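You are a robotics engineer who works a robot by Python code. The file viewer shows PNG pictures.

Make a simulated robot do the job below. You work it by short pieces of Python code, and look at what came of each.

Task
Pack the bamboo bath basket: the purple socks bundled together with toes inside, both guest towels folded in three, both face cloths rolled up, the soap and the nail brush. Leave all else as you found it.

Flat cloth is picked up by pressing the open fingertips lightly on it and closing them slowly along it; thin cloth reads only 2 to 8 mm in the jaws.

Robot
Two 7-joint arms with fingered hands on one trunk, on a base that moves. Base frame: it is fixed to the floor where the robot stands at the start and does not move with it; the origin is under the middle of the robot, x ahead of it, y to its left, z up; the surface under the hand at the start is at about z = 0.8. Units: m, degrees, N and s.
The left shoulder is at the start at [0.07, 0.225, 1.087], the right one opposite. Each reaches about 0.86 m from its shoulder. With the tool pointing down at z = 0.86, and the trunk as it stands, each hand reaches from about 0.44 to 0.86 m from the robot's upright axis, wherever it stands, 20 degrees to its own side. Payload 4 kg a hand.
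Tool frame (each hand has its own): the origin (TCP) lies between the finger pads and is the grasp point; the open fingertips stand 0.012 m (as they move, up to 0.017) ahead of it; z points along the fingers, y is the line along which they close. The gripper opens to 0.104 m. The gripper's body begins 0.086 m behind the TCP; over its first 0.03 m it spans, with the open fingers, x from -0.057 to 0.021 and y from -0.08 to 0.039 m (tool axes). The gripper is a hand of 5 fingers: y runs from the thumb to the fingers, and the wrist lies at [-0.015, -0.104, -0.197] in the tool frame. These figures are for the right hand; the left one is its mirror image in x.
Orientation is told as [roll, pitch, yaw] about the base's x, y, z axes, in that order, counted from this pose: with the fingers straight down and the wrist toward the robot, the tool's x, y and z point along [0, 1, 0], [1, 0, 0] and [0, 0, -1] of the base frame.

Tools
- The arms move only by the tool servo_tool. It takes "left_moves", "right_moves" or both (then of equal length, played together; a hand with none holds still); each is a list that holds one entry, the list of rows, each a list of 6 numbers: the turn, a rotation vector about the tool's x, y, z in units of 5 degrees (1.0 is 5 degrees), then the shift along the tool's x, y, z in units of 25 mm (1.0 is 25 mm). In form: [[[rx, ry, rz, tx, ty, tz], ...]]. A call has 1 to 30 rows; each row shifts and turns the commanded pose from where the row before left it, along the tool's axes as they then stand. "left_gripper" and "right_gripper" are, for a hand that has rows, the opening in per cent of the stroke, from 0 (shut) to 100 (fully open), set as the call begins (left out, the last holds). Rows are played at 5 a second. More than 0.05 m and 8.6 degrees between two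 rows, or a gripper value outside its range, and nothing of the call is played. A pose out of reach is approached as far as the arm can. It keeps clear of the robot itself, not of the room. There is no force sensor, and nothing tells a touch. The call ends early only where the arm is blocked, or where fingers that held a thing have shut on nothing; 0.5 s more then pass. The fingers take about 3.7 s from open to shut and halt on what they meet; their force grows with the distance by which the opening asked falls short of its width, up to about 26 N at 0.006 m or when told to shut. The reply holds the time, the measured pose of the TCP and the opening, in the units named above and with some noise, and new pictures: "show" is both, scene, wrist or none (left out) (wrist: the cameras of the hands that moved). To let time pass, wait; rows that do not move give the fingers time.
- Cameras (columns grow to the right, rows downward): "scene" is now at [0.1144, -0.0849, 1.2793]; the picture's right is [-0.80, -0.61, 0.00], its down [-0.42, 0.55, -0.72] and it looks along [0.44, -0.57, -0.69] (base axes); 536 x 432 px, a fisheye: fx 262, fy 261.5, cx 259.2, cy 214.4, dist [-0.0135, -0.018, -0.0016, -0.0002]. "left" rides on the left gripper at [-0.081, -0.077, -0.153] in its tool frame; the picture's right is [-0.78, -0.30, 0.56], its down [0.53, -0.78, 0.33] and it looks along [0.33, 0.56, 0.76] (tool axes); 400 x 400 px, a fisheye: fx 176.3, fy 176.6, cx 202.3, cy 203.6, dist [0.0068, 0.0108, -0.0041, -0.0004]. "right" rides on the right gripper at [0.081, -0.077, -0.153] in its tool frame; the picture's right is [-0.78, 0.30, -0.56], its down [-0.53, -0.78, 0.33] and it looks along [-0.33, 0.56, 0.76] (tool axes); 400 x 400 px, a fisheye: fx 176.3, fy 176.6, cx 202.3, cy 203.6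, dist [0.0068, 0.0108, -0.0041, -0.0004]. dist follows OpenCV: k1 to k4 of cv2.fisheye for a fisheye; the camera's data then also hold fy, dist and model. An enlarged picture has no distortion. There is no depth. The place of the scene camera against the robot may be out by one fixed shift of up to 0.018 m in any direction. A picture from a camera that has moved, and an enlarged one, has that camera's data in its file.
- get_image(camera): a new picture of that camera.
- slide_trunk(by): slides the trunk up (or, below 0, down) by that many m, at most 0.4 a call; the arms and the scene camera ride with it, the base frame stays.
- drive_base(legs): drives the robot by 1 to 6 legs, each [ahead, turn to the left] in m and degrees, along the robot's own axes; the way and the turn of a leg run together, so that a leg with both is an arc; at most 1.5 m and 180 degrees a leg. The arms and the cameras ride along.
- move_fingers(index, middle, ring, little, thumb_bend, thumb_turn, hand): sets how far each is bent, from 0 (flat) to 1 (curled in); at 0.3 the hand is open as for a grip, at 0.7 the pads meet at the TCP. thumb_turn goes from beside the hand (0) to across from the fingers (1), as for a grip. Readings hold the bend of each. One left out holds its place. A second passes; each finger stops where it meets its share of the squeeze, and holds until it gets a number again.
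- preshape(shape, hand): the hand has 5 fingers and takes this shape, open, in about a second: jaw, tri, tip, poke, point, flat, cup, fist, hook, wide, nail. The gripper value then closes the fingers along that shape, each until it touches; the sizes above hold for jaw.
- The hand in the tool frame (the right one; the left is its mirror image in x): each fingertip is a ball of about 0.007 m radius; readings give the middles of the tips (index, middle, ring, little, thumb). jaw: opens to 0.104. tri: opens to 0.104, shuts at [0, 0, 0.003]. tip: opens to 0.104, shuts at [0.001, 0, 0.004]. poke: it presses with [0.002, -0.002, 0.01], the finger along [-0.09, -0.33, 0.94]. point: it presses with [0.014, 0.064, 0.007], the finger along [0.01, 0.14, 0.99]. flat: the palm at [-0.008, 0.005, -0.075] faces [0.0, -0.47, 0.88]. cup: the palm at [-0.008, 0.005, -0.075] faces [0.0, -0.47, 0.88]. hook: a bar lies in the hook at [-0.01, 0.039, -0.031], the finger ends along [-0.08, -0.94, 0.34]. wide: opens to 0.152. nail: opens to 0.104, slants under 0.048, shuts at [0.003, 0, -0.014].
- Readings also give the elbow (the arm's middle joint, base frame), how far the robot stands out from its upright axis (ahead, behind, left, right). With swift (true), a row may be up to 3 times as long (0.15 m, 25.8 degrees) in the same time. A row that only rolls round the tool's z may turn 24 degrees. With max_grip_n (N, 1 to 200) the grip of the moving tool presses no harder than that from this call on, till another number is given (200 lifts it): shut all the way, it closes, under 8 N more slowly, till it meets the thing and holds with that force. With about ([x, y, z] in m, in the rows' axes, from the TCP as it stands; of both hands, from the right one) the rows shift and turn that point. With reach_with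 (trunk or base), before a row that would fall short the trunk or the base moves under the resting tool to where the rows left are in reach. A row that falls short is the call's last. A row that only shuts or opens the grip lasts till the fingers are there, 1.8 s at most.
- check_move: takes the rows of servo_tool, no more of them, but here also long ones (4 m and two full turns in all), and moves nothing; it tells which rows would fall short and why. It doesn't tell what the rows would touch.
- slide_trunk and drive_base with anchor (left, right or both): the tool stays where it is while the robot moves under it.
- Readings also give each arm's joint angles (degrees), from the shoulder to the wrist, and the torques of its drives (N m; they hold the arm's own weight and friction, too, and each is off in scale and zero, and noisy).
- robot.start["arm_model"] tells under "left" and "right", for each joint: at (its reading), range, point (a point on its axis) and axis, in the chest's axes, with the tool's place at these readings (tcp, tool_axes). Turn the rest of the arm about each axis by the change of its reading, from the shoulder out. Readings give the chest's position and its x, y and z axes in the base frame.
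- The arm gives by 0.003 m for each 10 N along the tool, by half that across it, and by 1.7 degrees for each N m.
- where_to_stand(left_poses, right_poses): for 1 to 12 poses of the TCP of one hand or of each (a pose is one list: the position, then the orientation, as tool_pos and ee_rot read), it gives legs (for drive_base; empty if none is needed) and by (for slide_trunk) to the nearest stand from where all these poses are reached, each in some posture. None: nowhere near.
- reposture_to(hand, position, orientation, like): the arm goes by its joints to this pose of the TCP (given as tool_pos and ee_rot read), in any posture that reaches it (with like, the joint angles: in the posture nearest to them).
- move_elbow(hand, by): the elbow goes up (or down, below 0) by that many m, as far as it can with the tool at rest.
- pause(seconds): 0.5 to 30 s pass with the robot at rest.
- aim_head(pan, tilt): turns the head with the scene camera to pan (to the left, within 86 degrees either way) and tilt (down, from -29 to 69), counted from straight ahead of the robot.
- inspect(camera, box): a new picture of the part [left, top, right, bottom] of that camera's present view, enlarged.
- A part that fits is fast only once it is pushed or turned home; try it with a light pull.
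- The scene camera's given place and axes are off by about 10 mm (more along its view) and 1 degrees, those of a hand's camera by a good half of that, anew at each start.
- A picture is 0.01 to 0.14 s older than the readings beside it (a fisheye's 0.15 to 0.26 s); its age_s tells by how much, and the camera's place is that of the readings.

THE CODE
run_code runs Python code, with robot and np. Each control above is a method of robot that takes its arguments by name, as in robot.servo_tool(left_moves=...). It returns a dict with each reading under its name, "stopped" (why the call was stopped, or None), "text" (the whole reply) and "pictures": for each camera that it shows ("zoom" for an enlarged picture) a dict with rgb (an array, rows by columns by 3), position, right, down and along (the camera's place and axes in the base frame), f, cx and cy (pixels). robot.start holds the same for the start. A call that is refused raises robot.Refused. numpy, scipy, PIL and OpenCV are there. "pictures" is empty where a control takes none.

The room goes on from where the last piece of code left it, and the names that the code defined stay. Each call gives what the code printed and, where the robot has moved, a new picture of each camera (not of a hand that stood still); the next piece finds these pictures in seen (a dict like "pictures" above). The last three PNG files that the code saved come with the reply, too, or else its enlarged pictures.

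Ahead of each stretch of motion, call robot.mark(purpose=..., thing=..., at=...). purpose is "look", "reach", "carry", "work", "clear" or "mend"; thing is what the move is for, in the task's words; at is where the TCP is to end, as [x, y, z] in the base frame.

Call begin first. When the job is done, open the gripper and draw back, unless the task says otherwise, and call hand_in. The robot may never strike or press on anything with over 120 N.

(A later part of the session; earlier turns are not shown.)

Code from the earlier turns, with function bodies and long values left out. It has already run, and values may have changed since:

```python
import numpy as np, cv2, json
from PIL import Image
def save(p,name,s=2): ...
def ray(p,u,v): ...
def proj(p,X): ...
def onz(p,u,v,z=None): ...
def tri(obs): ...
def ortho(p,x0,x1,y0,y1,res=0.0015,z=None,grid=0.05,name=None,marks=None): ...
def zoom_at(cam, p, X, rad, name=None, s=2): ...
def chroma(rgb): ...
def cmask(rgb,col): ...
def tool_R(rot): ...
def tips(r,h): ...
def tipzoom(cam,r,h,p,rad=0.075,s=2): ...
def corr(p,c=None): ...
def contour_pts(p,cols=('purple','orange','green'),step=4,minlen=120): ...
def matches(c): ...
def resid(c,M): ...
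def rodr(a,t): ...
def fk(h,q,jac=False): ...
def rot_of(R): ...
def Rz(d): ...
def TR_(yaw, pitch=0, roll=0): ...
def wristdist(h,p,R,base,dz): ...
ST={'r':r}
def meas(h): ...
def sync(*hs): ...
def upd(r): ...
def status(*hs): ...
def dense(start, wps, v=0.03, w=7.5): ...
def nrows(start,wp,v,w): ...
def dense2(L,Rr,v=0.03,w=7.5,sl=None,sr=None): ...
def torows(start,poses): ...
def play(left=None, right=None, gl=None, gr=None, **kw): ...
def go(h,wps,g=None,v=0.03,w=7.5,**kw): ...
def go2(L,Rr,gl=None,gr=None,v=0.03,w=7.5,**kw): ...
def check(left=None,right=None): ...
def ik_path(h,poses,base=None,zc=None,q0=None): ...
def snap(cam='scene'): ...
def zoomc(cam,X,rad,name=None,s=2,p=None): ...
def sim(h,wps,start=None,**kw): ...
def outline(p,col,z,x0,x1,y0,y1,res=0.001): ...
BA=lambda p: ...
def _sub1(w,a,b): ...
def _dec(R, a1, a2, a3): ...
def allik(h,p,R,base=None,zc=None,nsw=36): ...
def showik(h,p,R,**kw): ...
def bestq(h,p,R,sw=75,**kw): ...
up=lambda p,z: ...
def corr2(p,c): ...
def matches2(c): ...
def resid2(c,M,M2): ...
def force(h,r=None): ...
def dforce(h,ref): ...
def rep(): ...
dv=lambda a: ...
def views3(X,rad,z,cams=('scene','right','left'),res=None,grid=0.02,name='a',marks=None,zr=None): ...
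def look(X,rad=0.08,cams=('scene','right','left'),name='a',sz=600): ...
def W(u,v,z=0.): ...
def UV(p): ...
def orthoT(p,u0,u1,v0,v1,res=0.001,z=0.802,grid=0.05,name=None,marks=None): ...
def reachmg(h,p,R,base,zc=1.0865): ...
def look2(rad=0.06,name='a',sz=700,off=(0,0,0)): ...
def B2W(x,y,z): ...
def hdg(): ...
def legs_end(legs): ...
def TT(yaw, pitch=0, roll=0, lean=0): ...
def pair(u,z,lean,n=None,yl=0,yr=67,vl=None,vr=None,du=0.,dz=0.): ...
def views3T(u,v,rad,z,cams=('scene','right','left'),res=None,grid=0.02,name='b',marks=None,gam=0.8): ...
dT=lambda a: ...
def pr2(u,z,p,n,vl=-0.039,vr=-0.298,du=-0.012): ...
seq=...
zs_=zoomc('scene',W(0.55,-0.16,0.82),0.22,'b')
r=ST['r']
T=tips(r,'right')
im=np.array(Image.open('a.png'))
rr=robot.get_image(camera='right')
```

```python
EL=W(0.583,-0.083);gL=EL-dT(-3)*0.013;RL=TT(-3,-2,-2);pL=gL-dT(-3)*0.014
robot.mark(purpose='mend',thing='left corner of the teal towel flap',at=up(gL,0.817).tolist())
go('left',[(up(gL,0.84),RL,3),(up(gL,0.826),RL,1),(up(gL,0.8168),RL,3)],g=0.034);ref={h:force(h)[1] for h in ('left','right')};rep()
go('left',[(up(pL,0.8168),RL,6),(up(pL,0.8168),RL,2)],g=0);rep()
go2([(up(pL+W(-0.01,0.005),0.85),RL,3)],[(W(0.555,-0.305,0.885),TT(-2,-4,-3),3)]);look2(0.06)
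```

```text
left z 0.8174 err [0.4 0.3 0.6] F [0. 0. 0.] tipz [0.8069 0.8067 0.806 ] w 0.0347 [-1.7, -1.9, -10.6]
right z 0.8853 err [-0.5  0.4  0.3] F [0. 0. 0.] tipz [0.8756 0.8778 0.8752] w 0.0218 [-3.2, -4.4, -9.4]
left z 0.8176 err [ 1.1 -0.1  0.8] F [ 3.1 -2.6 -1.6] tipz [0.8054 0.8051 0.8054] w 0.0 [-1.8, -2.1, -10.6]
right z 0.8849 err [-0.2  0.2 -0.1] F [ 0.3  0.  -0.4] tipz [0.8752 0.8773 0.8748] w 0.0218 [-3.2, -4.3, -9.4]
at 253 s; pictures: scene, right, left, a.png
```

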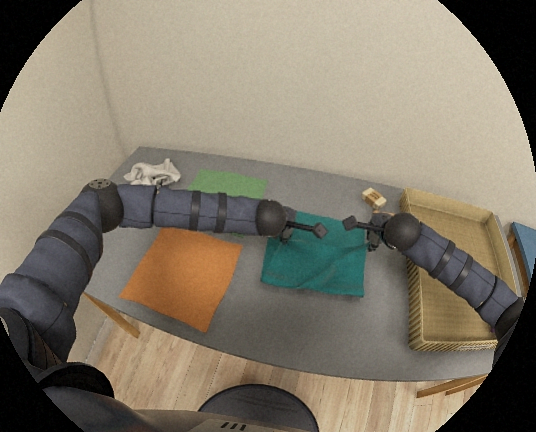

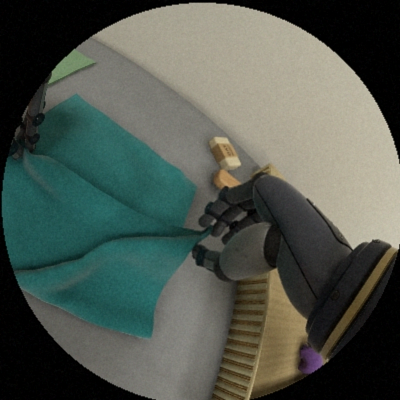

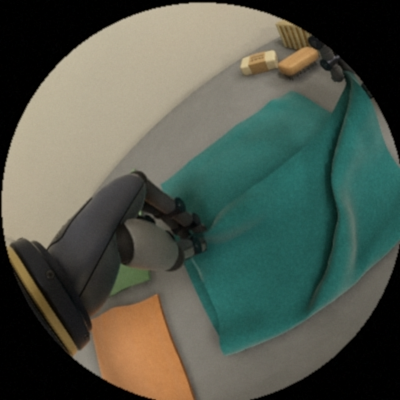

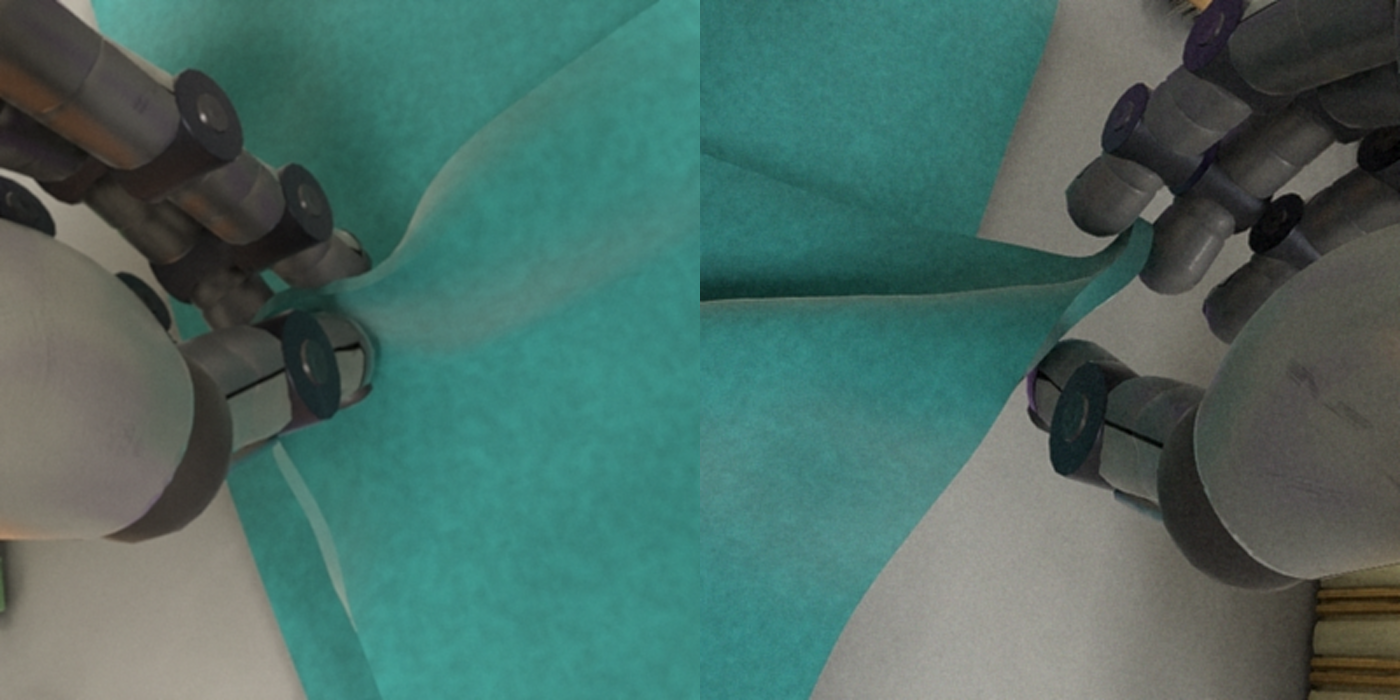

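```python
robot.mark(purpose='mend',thing='first fold of the teal guest towel',at=W(0.512,-0.299,0.829).tolist())
def pr2(u,z,p,n,vl=-0.039,vr=-0.299,du=-0.022,pp=None): return (W(u,vl,z),TT(-3,p,-2),n),(W(u+du,vr,z),TT(0,p if pp is None else pp,-3),n)
seq=[pr2(0.51,0.905,0,4,-0.06,-0.302,du=0,pp=-4),pr2(0.45,0.955,-3,4,-0.042,-0.298),pr2(0.405,0.975,-4,3,-0.035,-0.297),pr2(0.392,0.958,-4,3,-0.034,-0.296),pr2(0.408,0.939,-2,3,-0.035,-0.296,pp=-6),pr2(0.462,0.898,3,4,-0.036,-0.297,pp=-8),pr2(0.507,0.854,8,4,-0.038,pp=-10),pr2(0.531,0.828,12,4,pp=-12)]
go2([a for a,b in seq],[b for a,b in seq]);status()
zs_=zoomc('scene',W(0.55,-0.16,0.82),0.22,'b');orthoT(zs_,0.3,0.8,-0.42,0.08,z=0.808,res=0.0007,name='c');look2(0.09)
```

```text
left [ 0.5218 -0.1094  0.8262] rot [-1.5, 11.9, -10.8] err mm [ 0.6 -0.5 -1.8] deg 0.6 w 0.0 q [73.2, 28.4, -98.5, 86.1, 52.3, -59.6, 66.9] elb [0.334, 0.187, 1.136]
right [ 0.4646 -0.3632  0.8269] rot [-2.9, -11.8, -7.8] err mm [-0.4  0.5 -1.1] deg 0.3 w 0.0363 q [48.2, 43.4, -80.3, 108.0, 6.1, -68.3, 79.4] elb [0.148, -0.599, 1.06]
t 259.1 base [-0.0598, -0.1391, -6.7] chest z 1.226
at 259 s; pictures: scene, right, left, b.png, c.png, a.png
```

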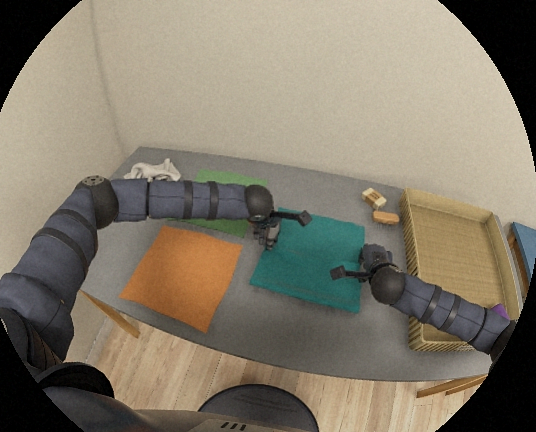

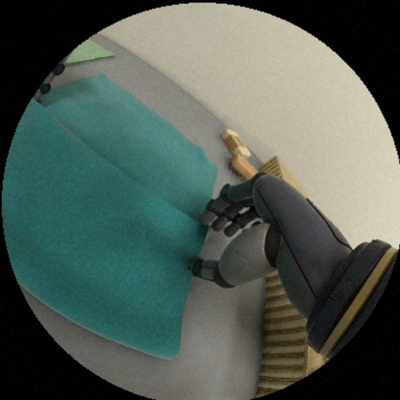

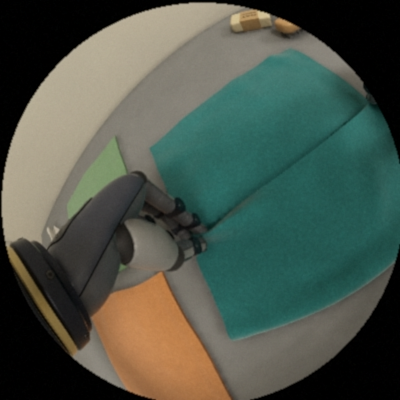

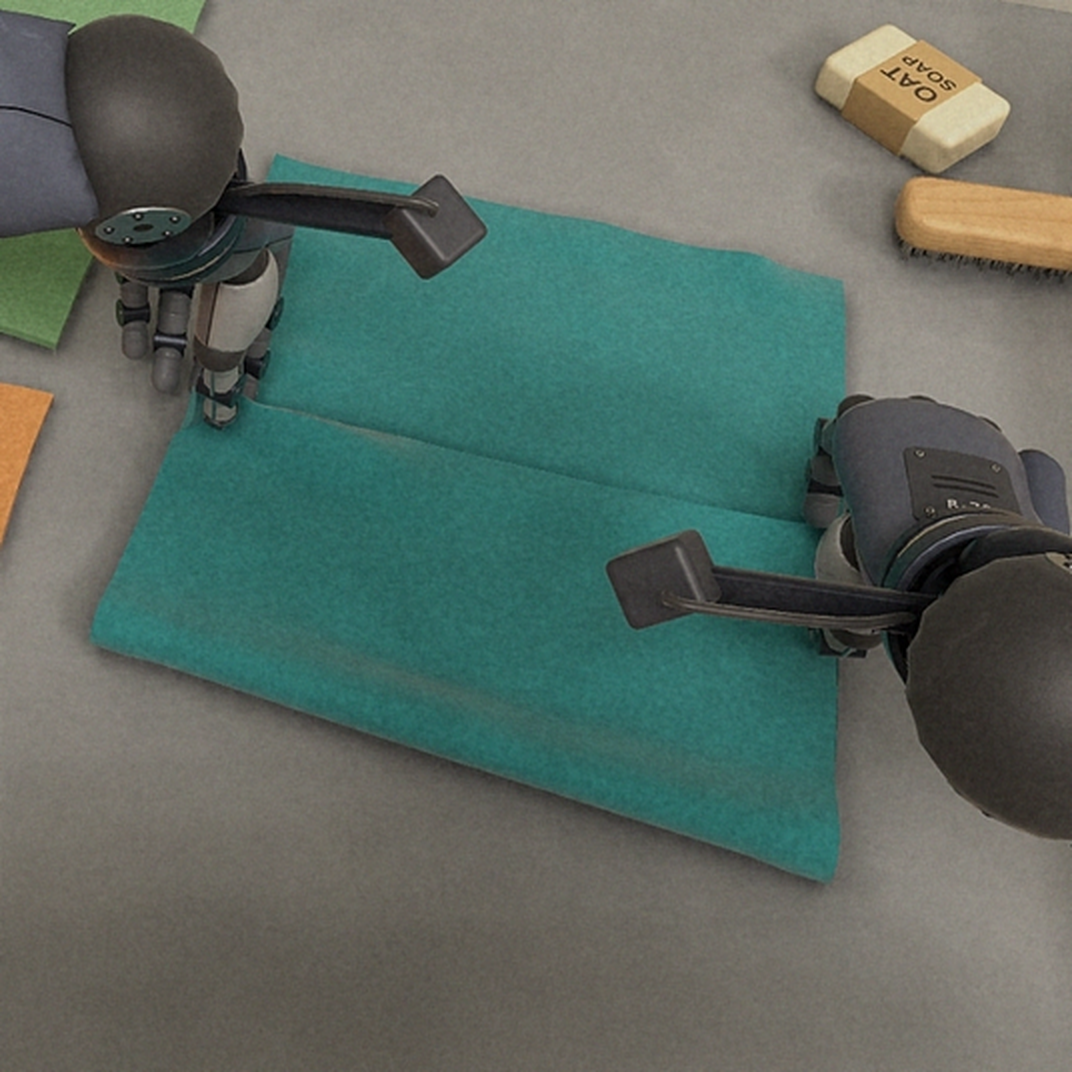

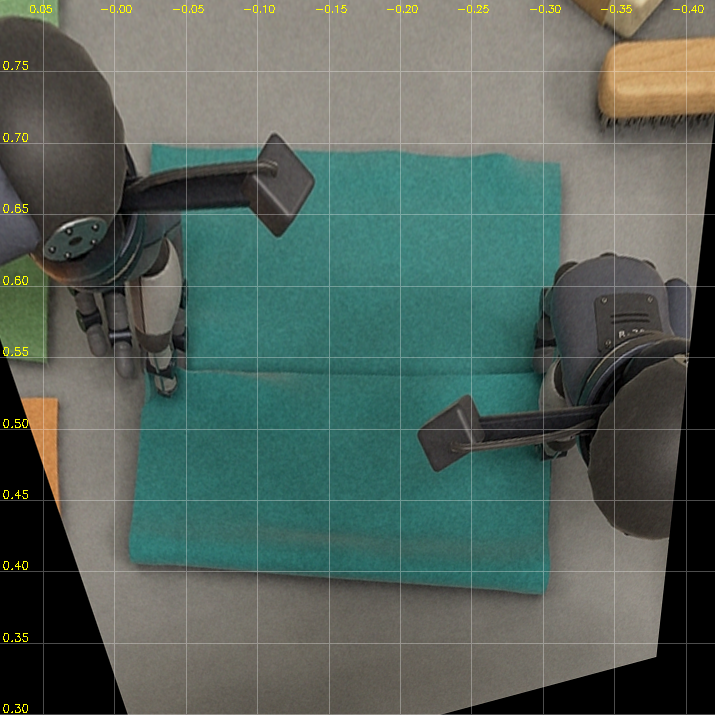

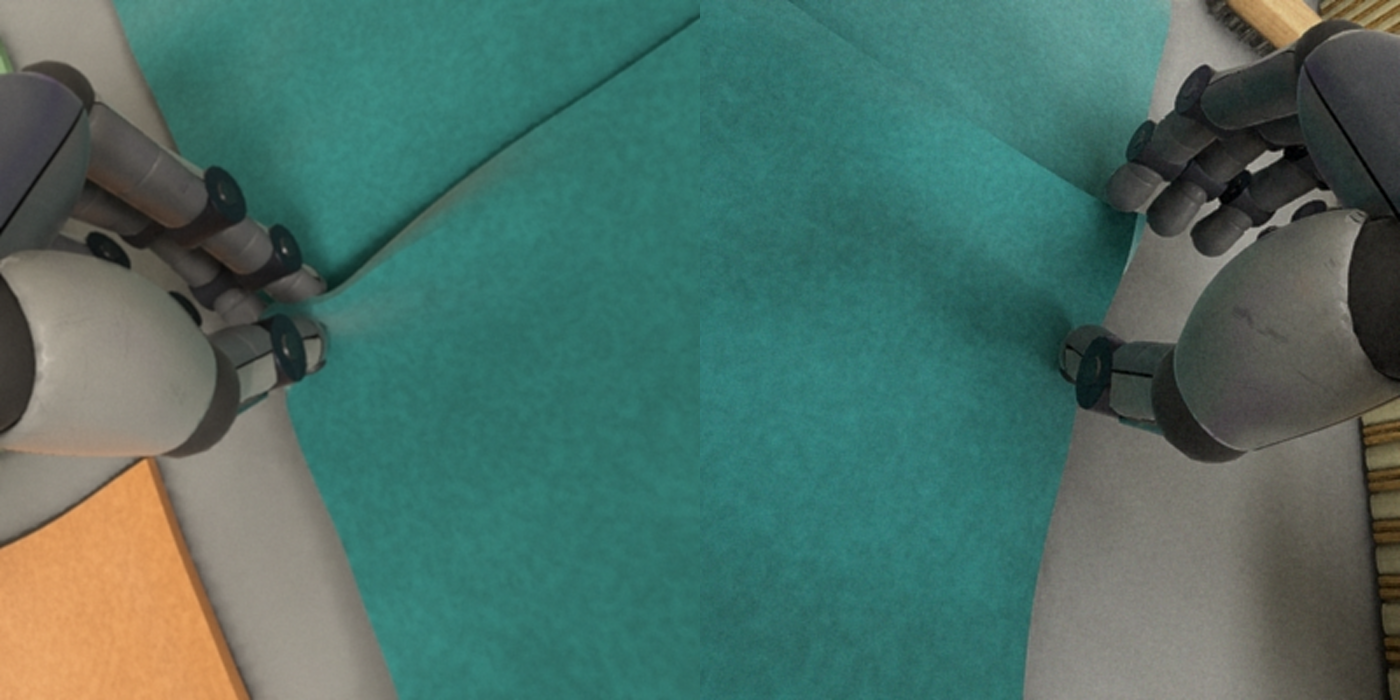

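```python
robot.mark(purpose='clear',thing='teal guest towel',at=W(0.515,-0.299,0.845).tolist())
r=upd(robot.move_fingers(hand='right',middle=0.36,ring=0.36,little=0.36))
go2([(W(0.543,-0.039,0.831),TT(-3,10,-2),6),(W(0.546,-0.04,0.845),TT(-3,8,-2),2)],[(W(0.509,-0.299,0.829),TT(0,-12,-3),6),(W(0.509,-0.299,0.845),TT(0,-10,-3),2)],gl=0.036);status()
look2(0.06,off=(0.01,0,-0.015))
```

```text
left [ 0.5371 -0.1117  0.8432] rot [-1.9, 8.1, -10.9] err mm [ 1.2  0.2 -1.8] deg 0.3 w 0.0371 q [74.9, 28.9, -98.8, 87.0, 50.0, -58.4, 68.7] elb [0.336, 0.19, 1.145]
right [ 0.4646 -0.3626  0.8448] rot [-3.0, -10.1, -7.7] err mm [-0.4  1.1 -0.2] deg 0.1 w 0.0371 q [50.3, 43.9, -79.1, 109.8, 10.9, -70.4, 76.7] elb [0.153, -0.602, 1.068]
t 262.4 base [-0.0598, -0.1391, -6.7] chest z 1.2257
at 262 s; pictures: scene, right, left, a.png
```

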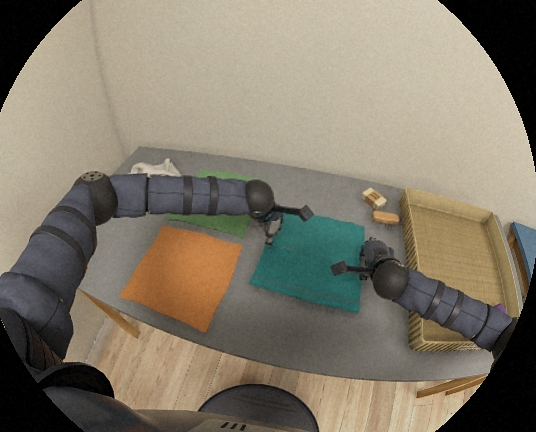

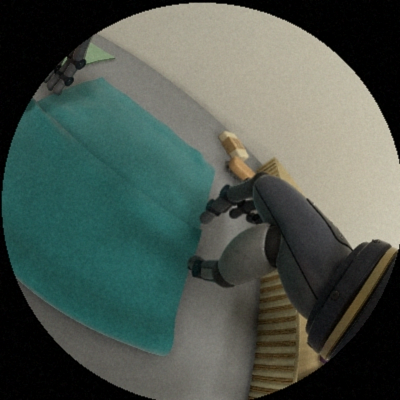

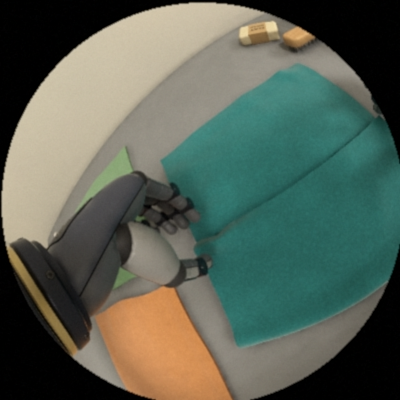

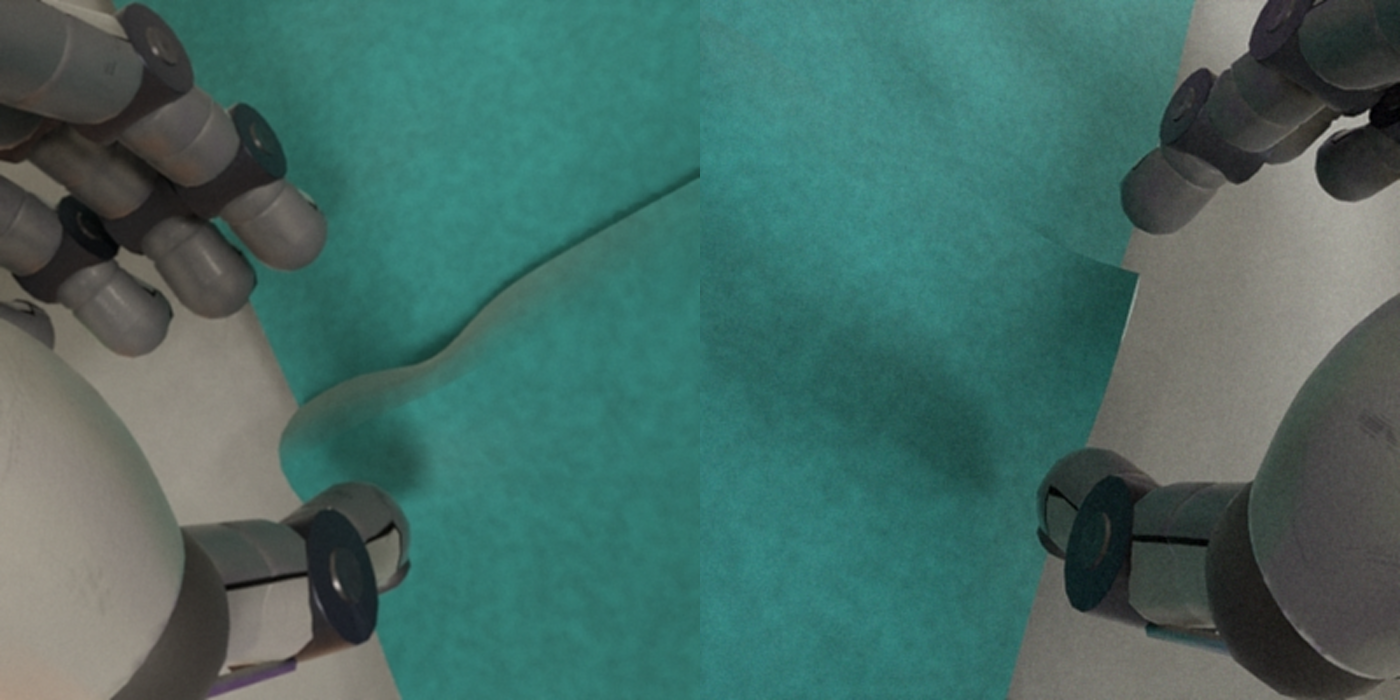

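```python
gL=W(0.699,-0.050)-dT(-2)*0.0125;gR=W(0.688,-0.288)-dT(-2)*0.0125;RL=TT(-2,0.5,-2);RR=TT(-2,0.5,-3)
robot.mark(purpose='reach',thing='far corners of the teal guest towel',at=up(gR,0.812).tolist())
go2([(W(0.60,-0.043,0.87),TT(-3,4,-2),3),(up(gL,0.85),RL,3),(up(gL,0.824),RL,2)],[(W(0.575,-0.295,0.87),TT(0,-5,-3),3),(up(gR,0.85),RR,3),(up(gR,0.824),RR,2)],gl=0.033,gr=0.033);ref={h:force(h)[1] for h in ('left','right')}
go2([(up(gL,0.812),RL,3)],[(up(gR,0.812),RR,3)]);rep();print(ST['r']['right_fingertips']);look2(0.05)
```

```text
left z 0.8143 err [ 0.7 -0.2  2.3] F [1.4 0.2 4.1] tipz [0.8036 0.8022 0.8043] w 0.032 [-1.6, 0.6, -9.6]
right z 0.8145 err [-0.7  1.4  2.5] F [-1.9 -0.3  3.1] tipz [0.8032 0.8041 0.8045] w 0.0331 [-3.1, 0.2, -9.3]
[[0.0057, 0.0239, 0.0039], [-0.011, 0.0234, 0.0039], [-0.0263, 0.0237, -0.0004], [-0.0426, 0.0265, -0.012], [0.0, -0.0235, 0.0031]]
at 266 s; pictures: scene, right, left, a.png
```

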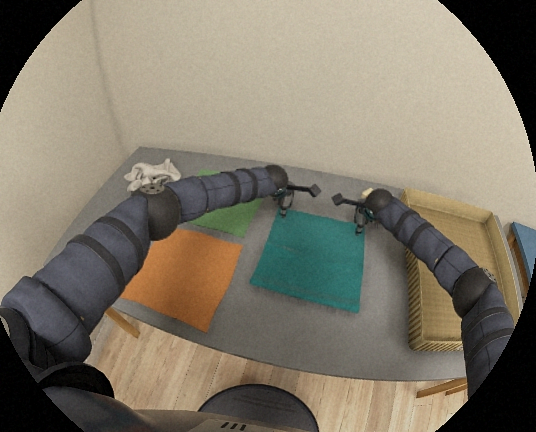

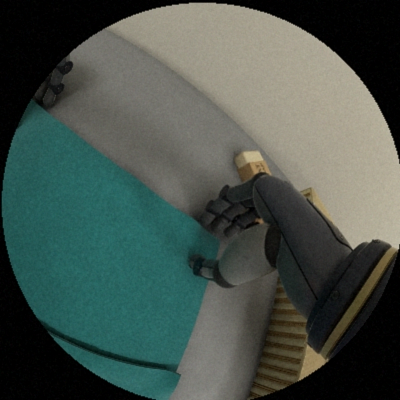

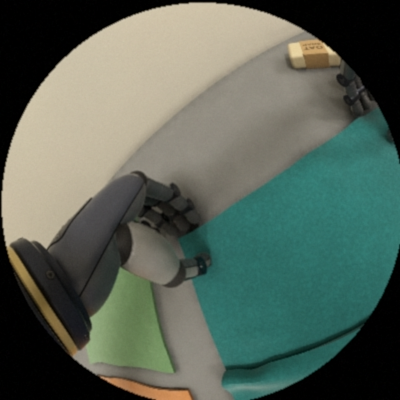

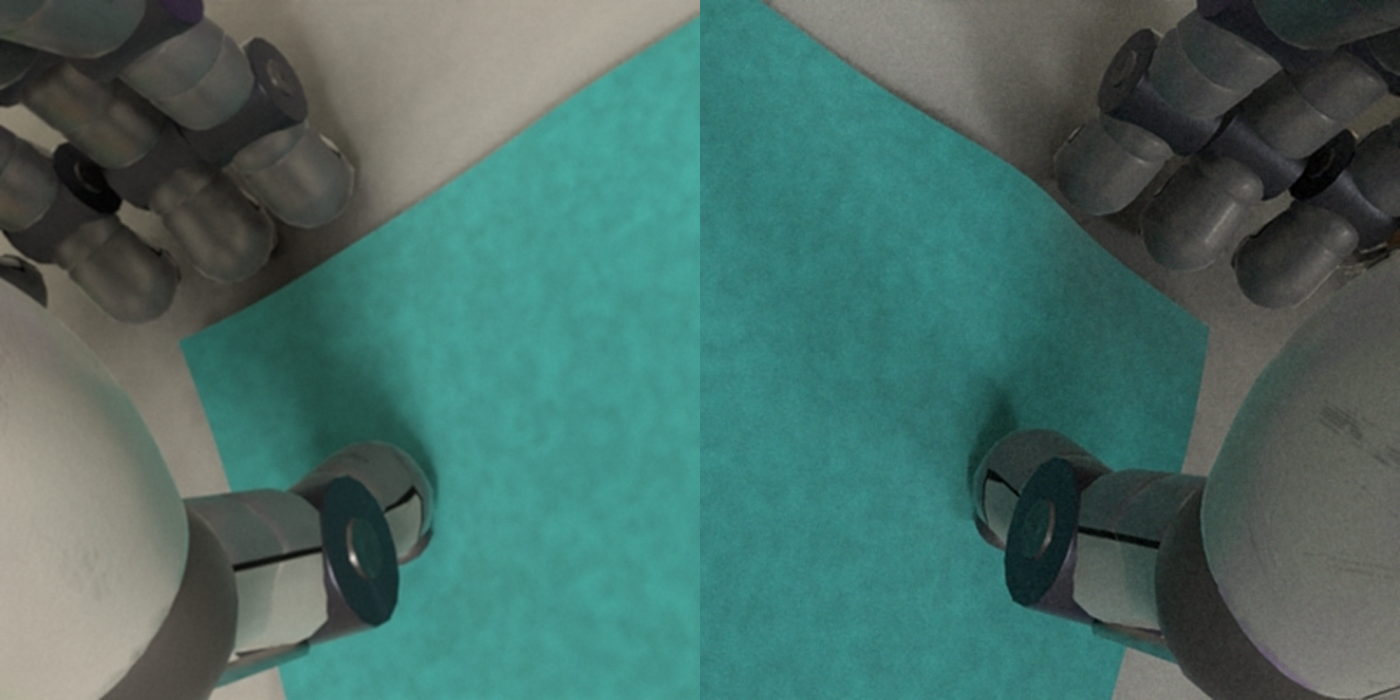

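```python
robot.mark(purpose='work',thing='teal guest towel (second fold)',at=W(0.404,-0.279,0.836).tolist())
pL=gL-dT(-2)*0.012;pR=gR-dT(-2)*0.012
go2([(up(pL,0.8125),RL,6),(up(pL,0.8125),RL,2)],[(up(pR,0.8125),RR,6),(up(pR,0.8125),RR,2)],gl=0,gr=0);rep();print(UV(pL),UV(pR))
go2([(W(0.668,-0.049,0.828),RL,2),(W(0.625,-0.046,0.88),TT(-2,-4,-2),4)],[(W(0.657,-0.287,0.828),RR,2),(W(0.612,-0.285,0.88),TT(-2,-4,-3),4)]);look2(0.07)
```

```text
left z 0.8144 err [ 0.6 -1.2  1.9] F [ 2.1 -0.7  3.3] tipz [0.8032 0.8022 0.8044] w 0.0 [-1.7, 0.5, -9.6]
right z 0.8151 err [-0.1  1.5  2.6] F [-1.6  0.1  3.3] tipz [0.8024 0.8037 0.8041] w 0.0 [-3.1, 0.2, -9.4]
[ 0.6745 -0.0491] [ 0.6635 -0.2871]
at 271 s; pictures: scene, right, left, a.png
```

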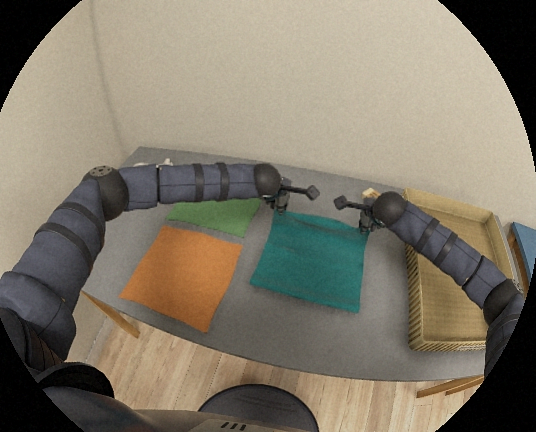

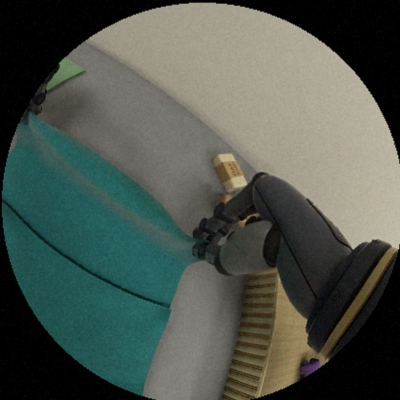

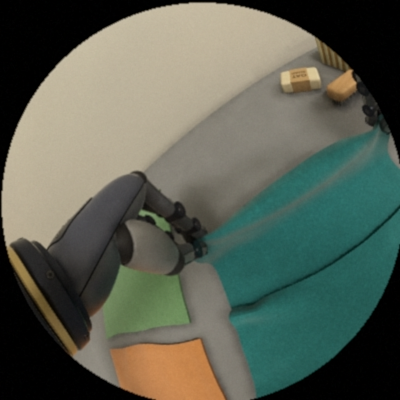

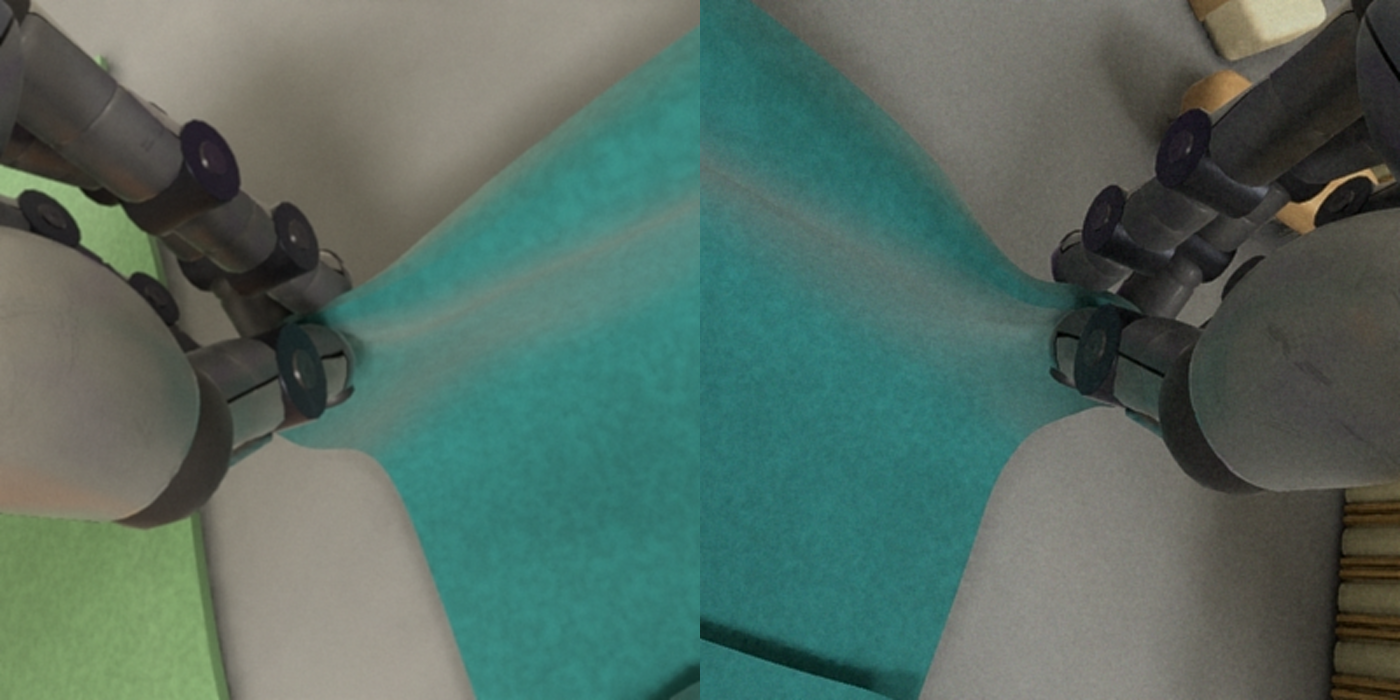

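```python
def pr3(u,z,p,n,f): return (W(u,-0.046+0.012*f,z),TT(-3,p,-2),n),(W(u-0.013-0.005*f,-0.285+0.007*f,z),TT(-3,p,-3),n)
seq=[pr3(0.575,0.945,-10,4,0.2),pr3(0.553,0.945,-14,2,0.3),pr3(0.498,0.903,-22,4,0.6),pr3(0.452,0.862,-28,4,0.85),pr3(0.420,0.838,-30,4,1)]
check([a for a,b in seq],[b for a,b in seq])
go2([a for a,b in seq],[b for a,b in seq]);status()
zs_=zoomc('scene',W(0.5,-0.16,0.82),0.22,'b');orthoT(zs_,0.3,0.7,-0.42,0.08,z=0.812,res=0.0007,name='c');look2(0.09)
```

```text
every row is in reach
left fingertips at the last pose, as now bent (base frame): [[0.416, -0.096, 0.835], [0.419, -0.082, 0.833], [0.418, -0.062, 0.834], [0.417, -0.046, 0.847], [0.405, -0.087, 0.828]]
right fingertips at the last pose, as now bent (base frame): [[0.369, -0.323, 0.836], [0.366, -0.339, 0.836], [0.356, -0.355, 0.838], [0.348, -0.367, 0.851], [0.354, -0.326, 0.829]]
left [ 0.4125 -0.0895  0.8369] rot [-1.7, -29.8, -11.0] err mm [ 0.7 -0.3 -1.1] deg 0.4 w 0.0 q [54.5, 40.3, -109.3, 120.3, -25.9, -80.3, 107.5] elb [0.266, 0.255, 1.067]
right [ 0.3607 -0.3277  0.8377] rot [-2.9, -29.9, -10.6] err mm [-1.   1.  -0.3] deg 0.1 w 0.0 q [37.8, 43.4, -94.2, 123.9, -31.3, -89.5, 97.4] elb [0.112, -0.594, 1.025]
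t 274.9 base [-0.0598, -0.1391, -6.7] chest z 1.2259
at 275 s; pictures: scene, right, left, b.png, c.png, a.png
```

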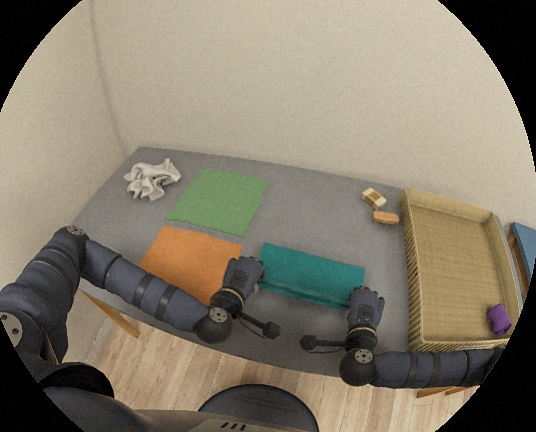

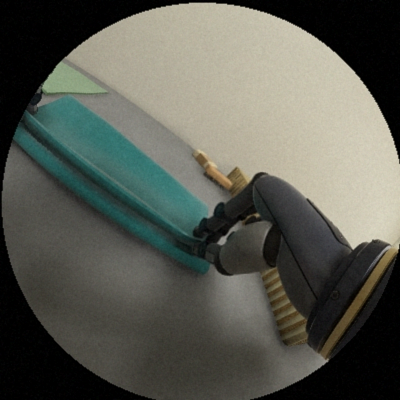

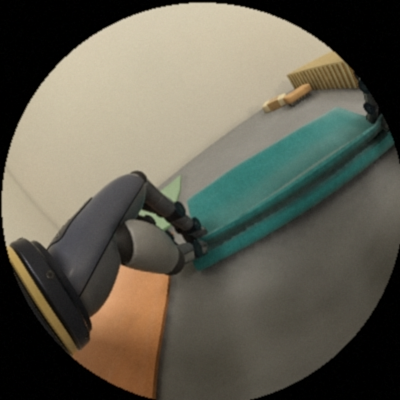

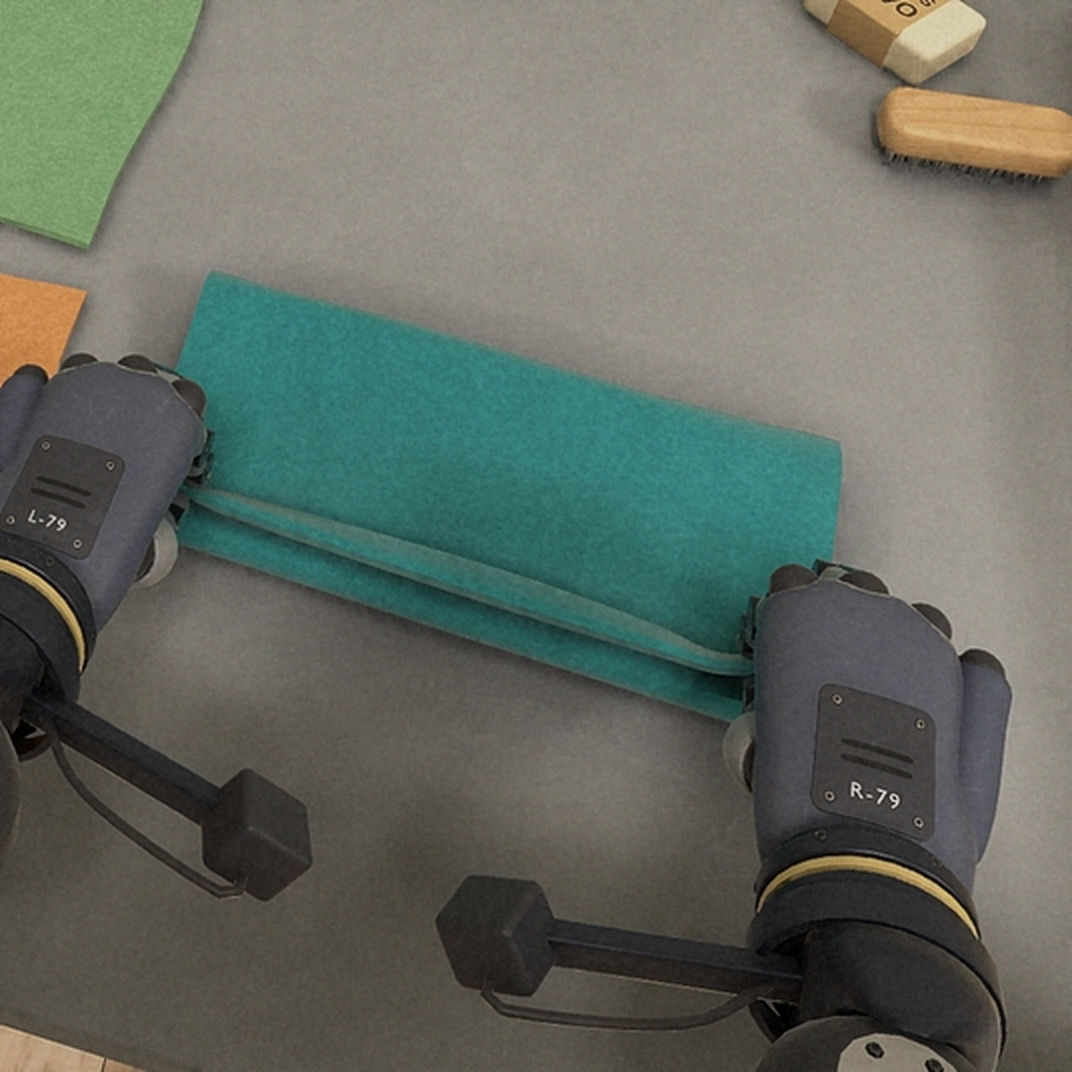

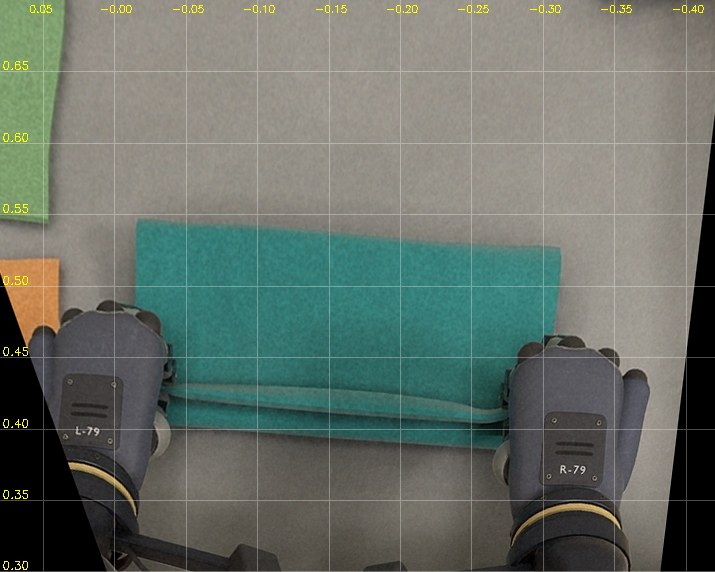

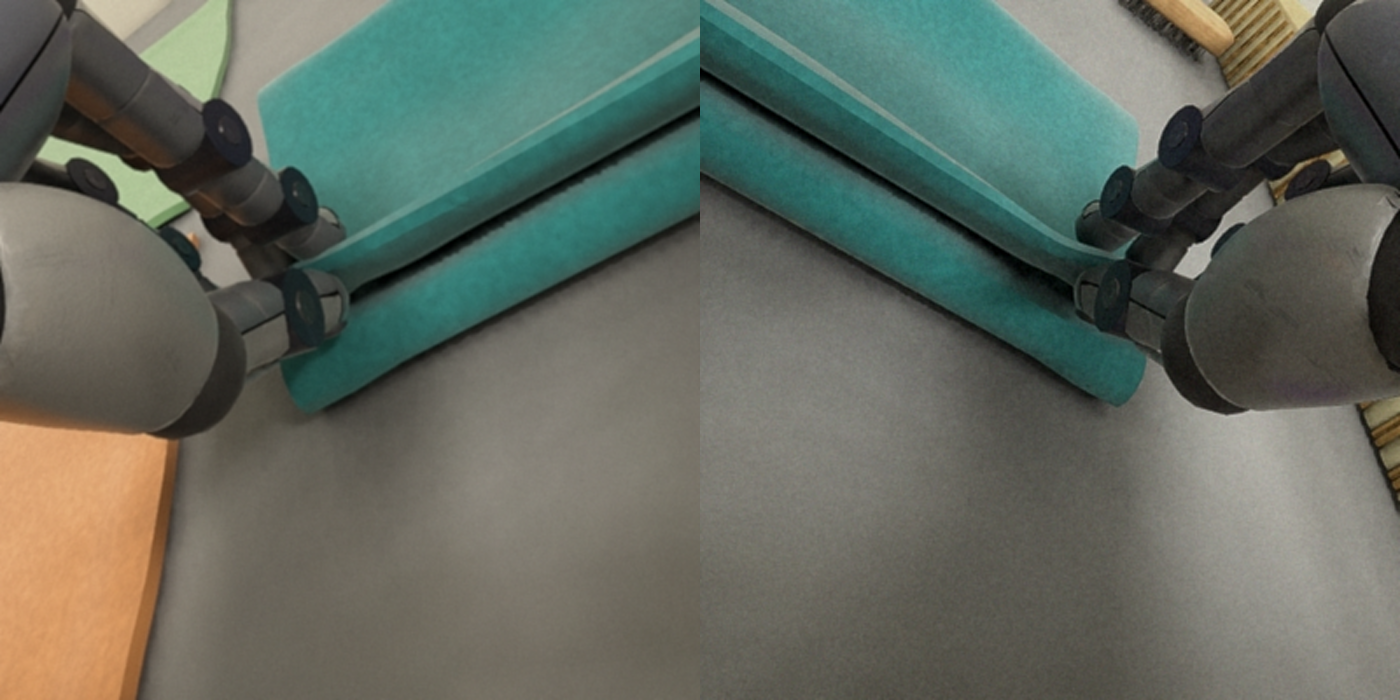

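```python
robot.mark(purpose='clear',thing='teal guest towel',at=W(0.40,-0.278,0.855).tolist())
seq=[pr3(0.410,0.844,-20,6,1),pr3(0.410,0.858,-14,2,1)]
go2([a for a,b in seq],[b for a,b in seq],gl=0.044,gr=0.044);status()
zs_=zoomc('scene',W(0.48,-0.16,0.82),0.2,'b');orthoT(zs_,0.3,0.7,-0.42,0.08,z=0.815,res=0.0007,name='c');look2(0.07,off=(0,0,-0.03))
```

```text
left [ 0.4029 -0.087   0.8562] rot [-1.8, -13.8, -10.9] err mm [ 1.   0.9 -1.8] deg 0.4 w 0.0452 q [62.3, 42.2, -104.0, 125.9, 1.3, -77.8, 98.5] elb [0.282, 0.261, 1.101]
right [ 0.3518 -0.3267  0.8579] rot [-3.1, -14.1, -10.6] err mm [ 0.   0.7 -0.1] deg 0.1 w 0.0441 q [43.7, 45.2, -86.9, 130.5, -5.3, -90.7, 88.9] elb [0.128, -0.604, 1.048]
t 277.0 base [-0.0598, -0.1391, -6.7] chest z 1.225
at 277 s; pictures: scene, right, left, b.png, c.png, a.png
```

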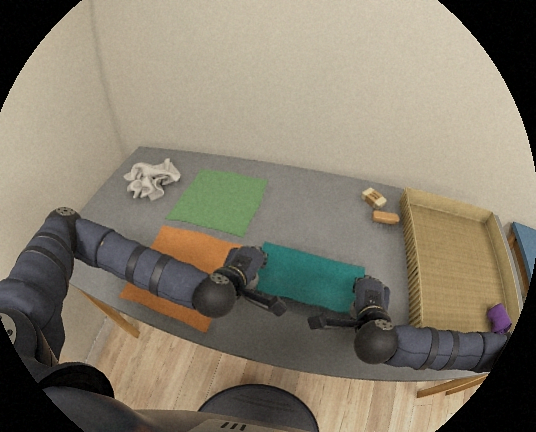

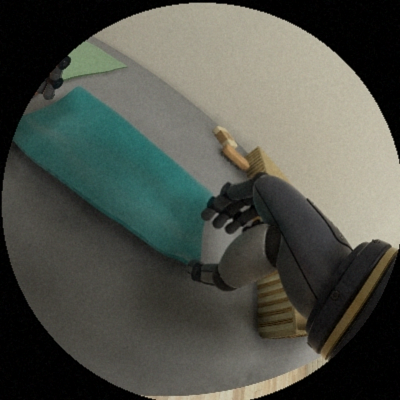

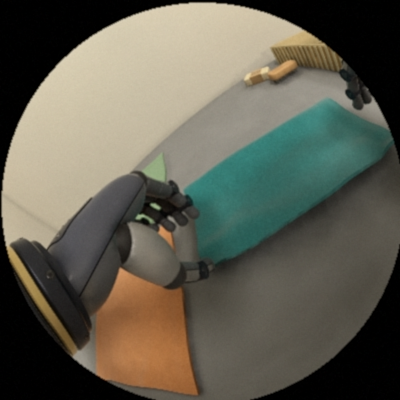

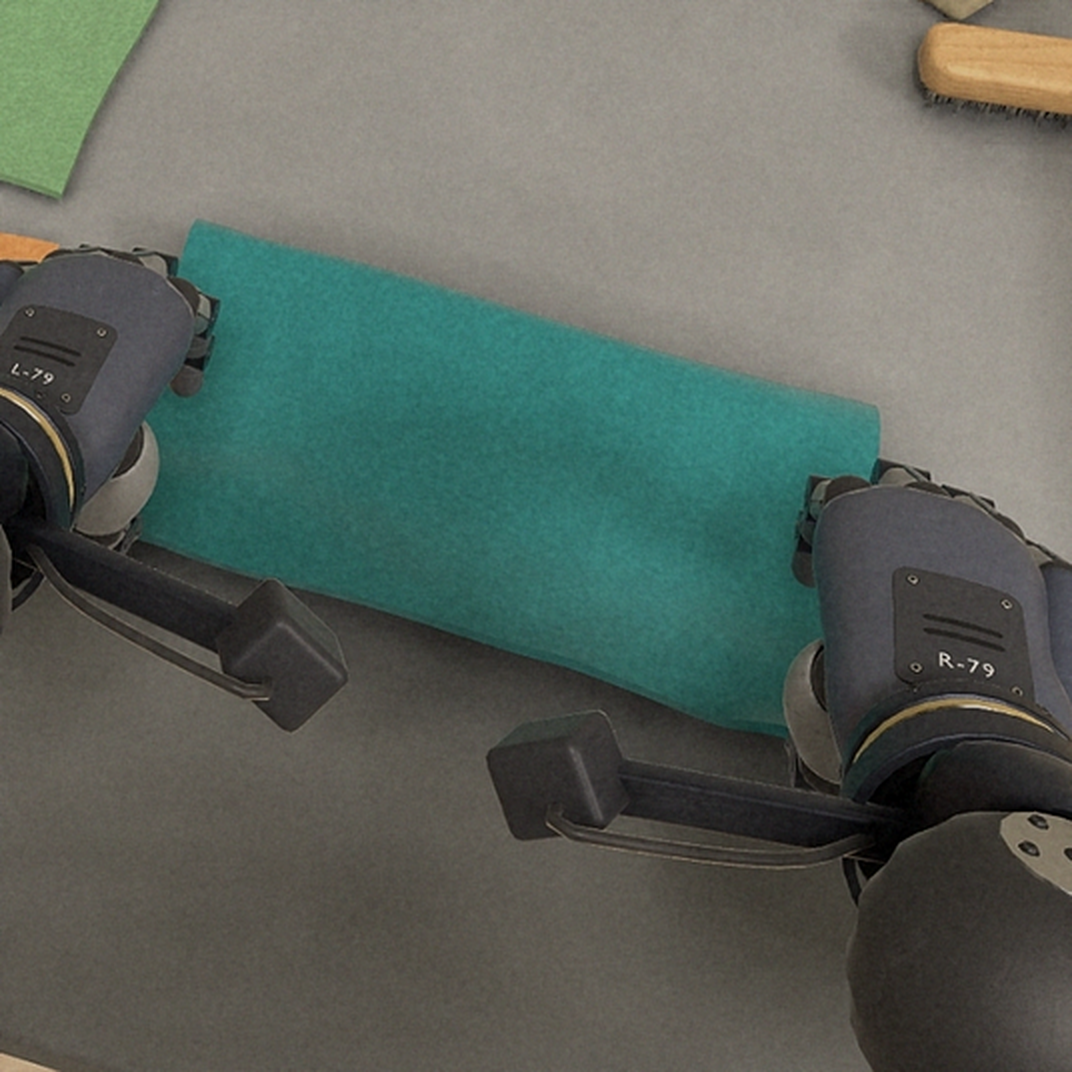

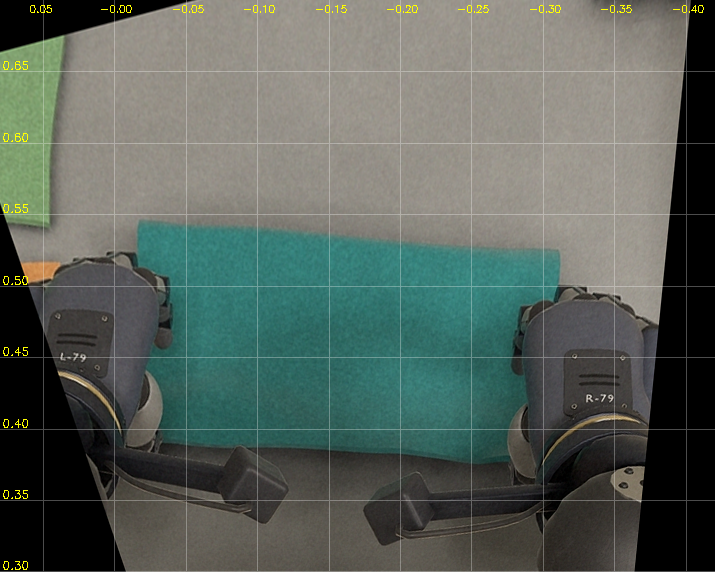

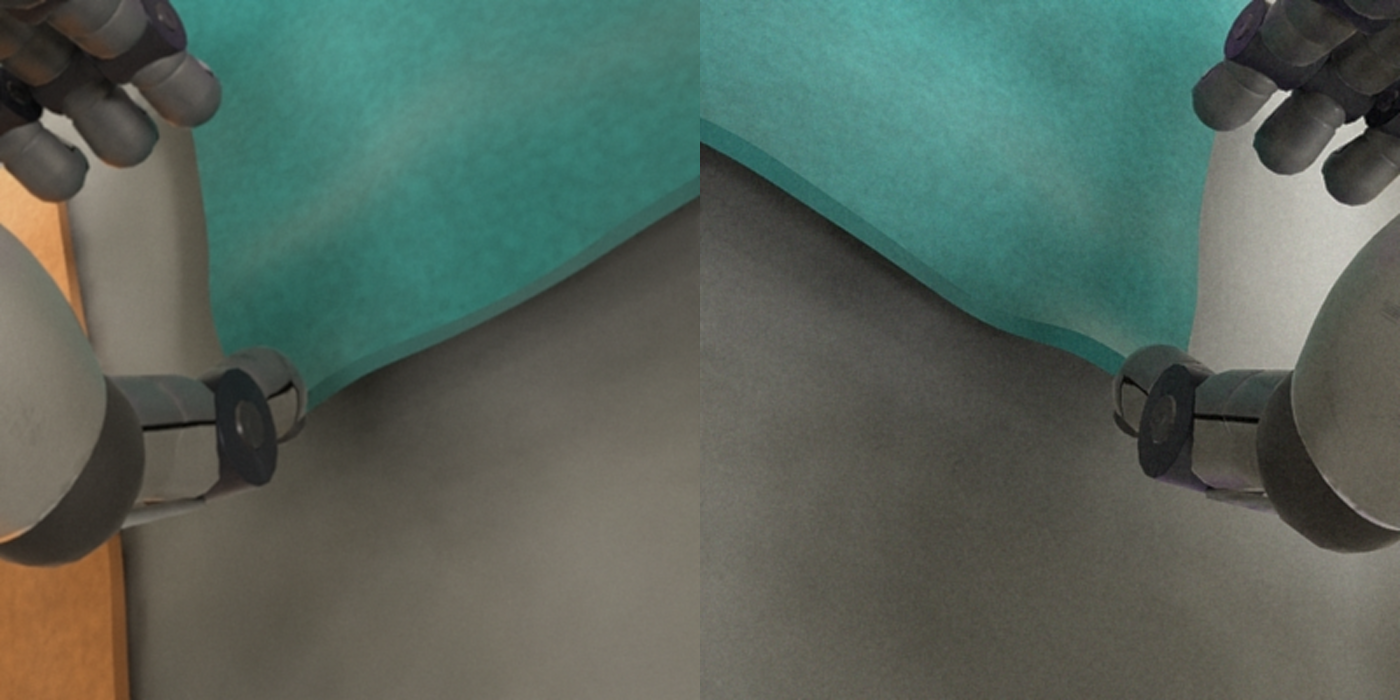

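```python
gL=W(0.407,-0.046);gR=W(0.391,-0.274);RL=TT(-6,-8,-2);RR=TT(0,-8,-3)
robot.mark(purpose='reach',thing='folded teal guest towel',at=up(gR,0.816).tolist())
go2([(up(gL,0.832),RL,3)],[(up(gR,0.832),RR,3)]);ref={h:force(h)[1] for h in ('left','right')}
go2([(up(gL,0.8145),RL,3)],[(up(gR,0.8145),RR,3)]);rep();look2(0.055,name='b')
robot.mark(purpose='work',thing='folded teal guest towel (pinch)',at=up(gR,0.816).tolist())
pL=gL+dT(-6)*0.016;pR=gR+dT(0)*0.016
go2([(up(pL,0.8165),RL,8),(up(pL,0.8165),RL,2)],[(up(pR,0.8165),RR,8),(up(pR,0.8165),RR,2)],gl=0,gr=0);rep();look2(0.06)
```

```text
left z 0.8166 err [0.9 0.5 2.1] F [0.6 0.3 5.4] tipz [0.81   0.8099 0.803 ] w 0.0449 [-1.9, -8.2, -13.9]
right z 0.8168 err [-0.7  0.9  2.3] F [-0.5 -0.4  5.3] tipz [0.8098 0.8106 0.8031] w 0.0445 [-3.0, -8.3, -7.7]
left z 0.819 err [ 0.2 -0.8  2.5] F [-0.2 -1.   6. ] tipz [0.8074 0.8097 0.8076] w 0.0 [-1.8, -8.2, -14.1]
right z 0.8199 err [-1.2  2.3  3.4] F [-1.9  0.5  6.5] tipz [0.8089 0.8098 0.8087] w 0.0 [-2.9, -8.4, -7.7]
at 282 s; pictures: scene, right, left, b.png, a.png
```

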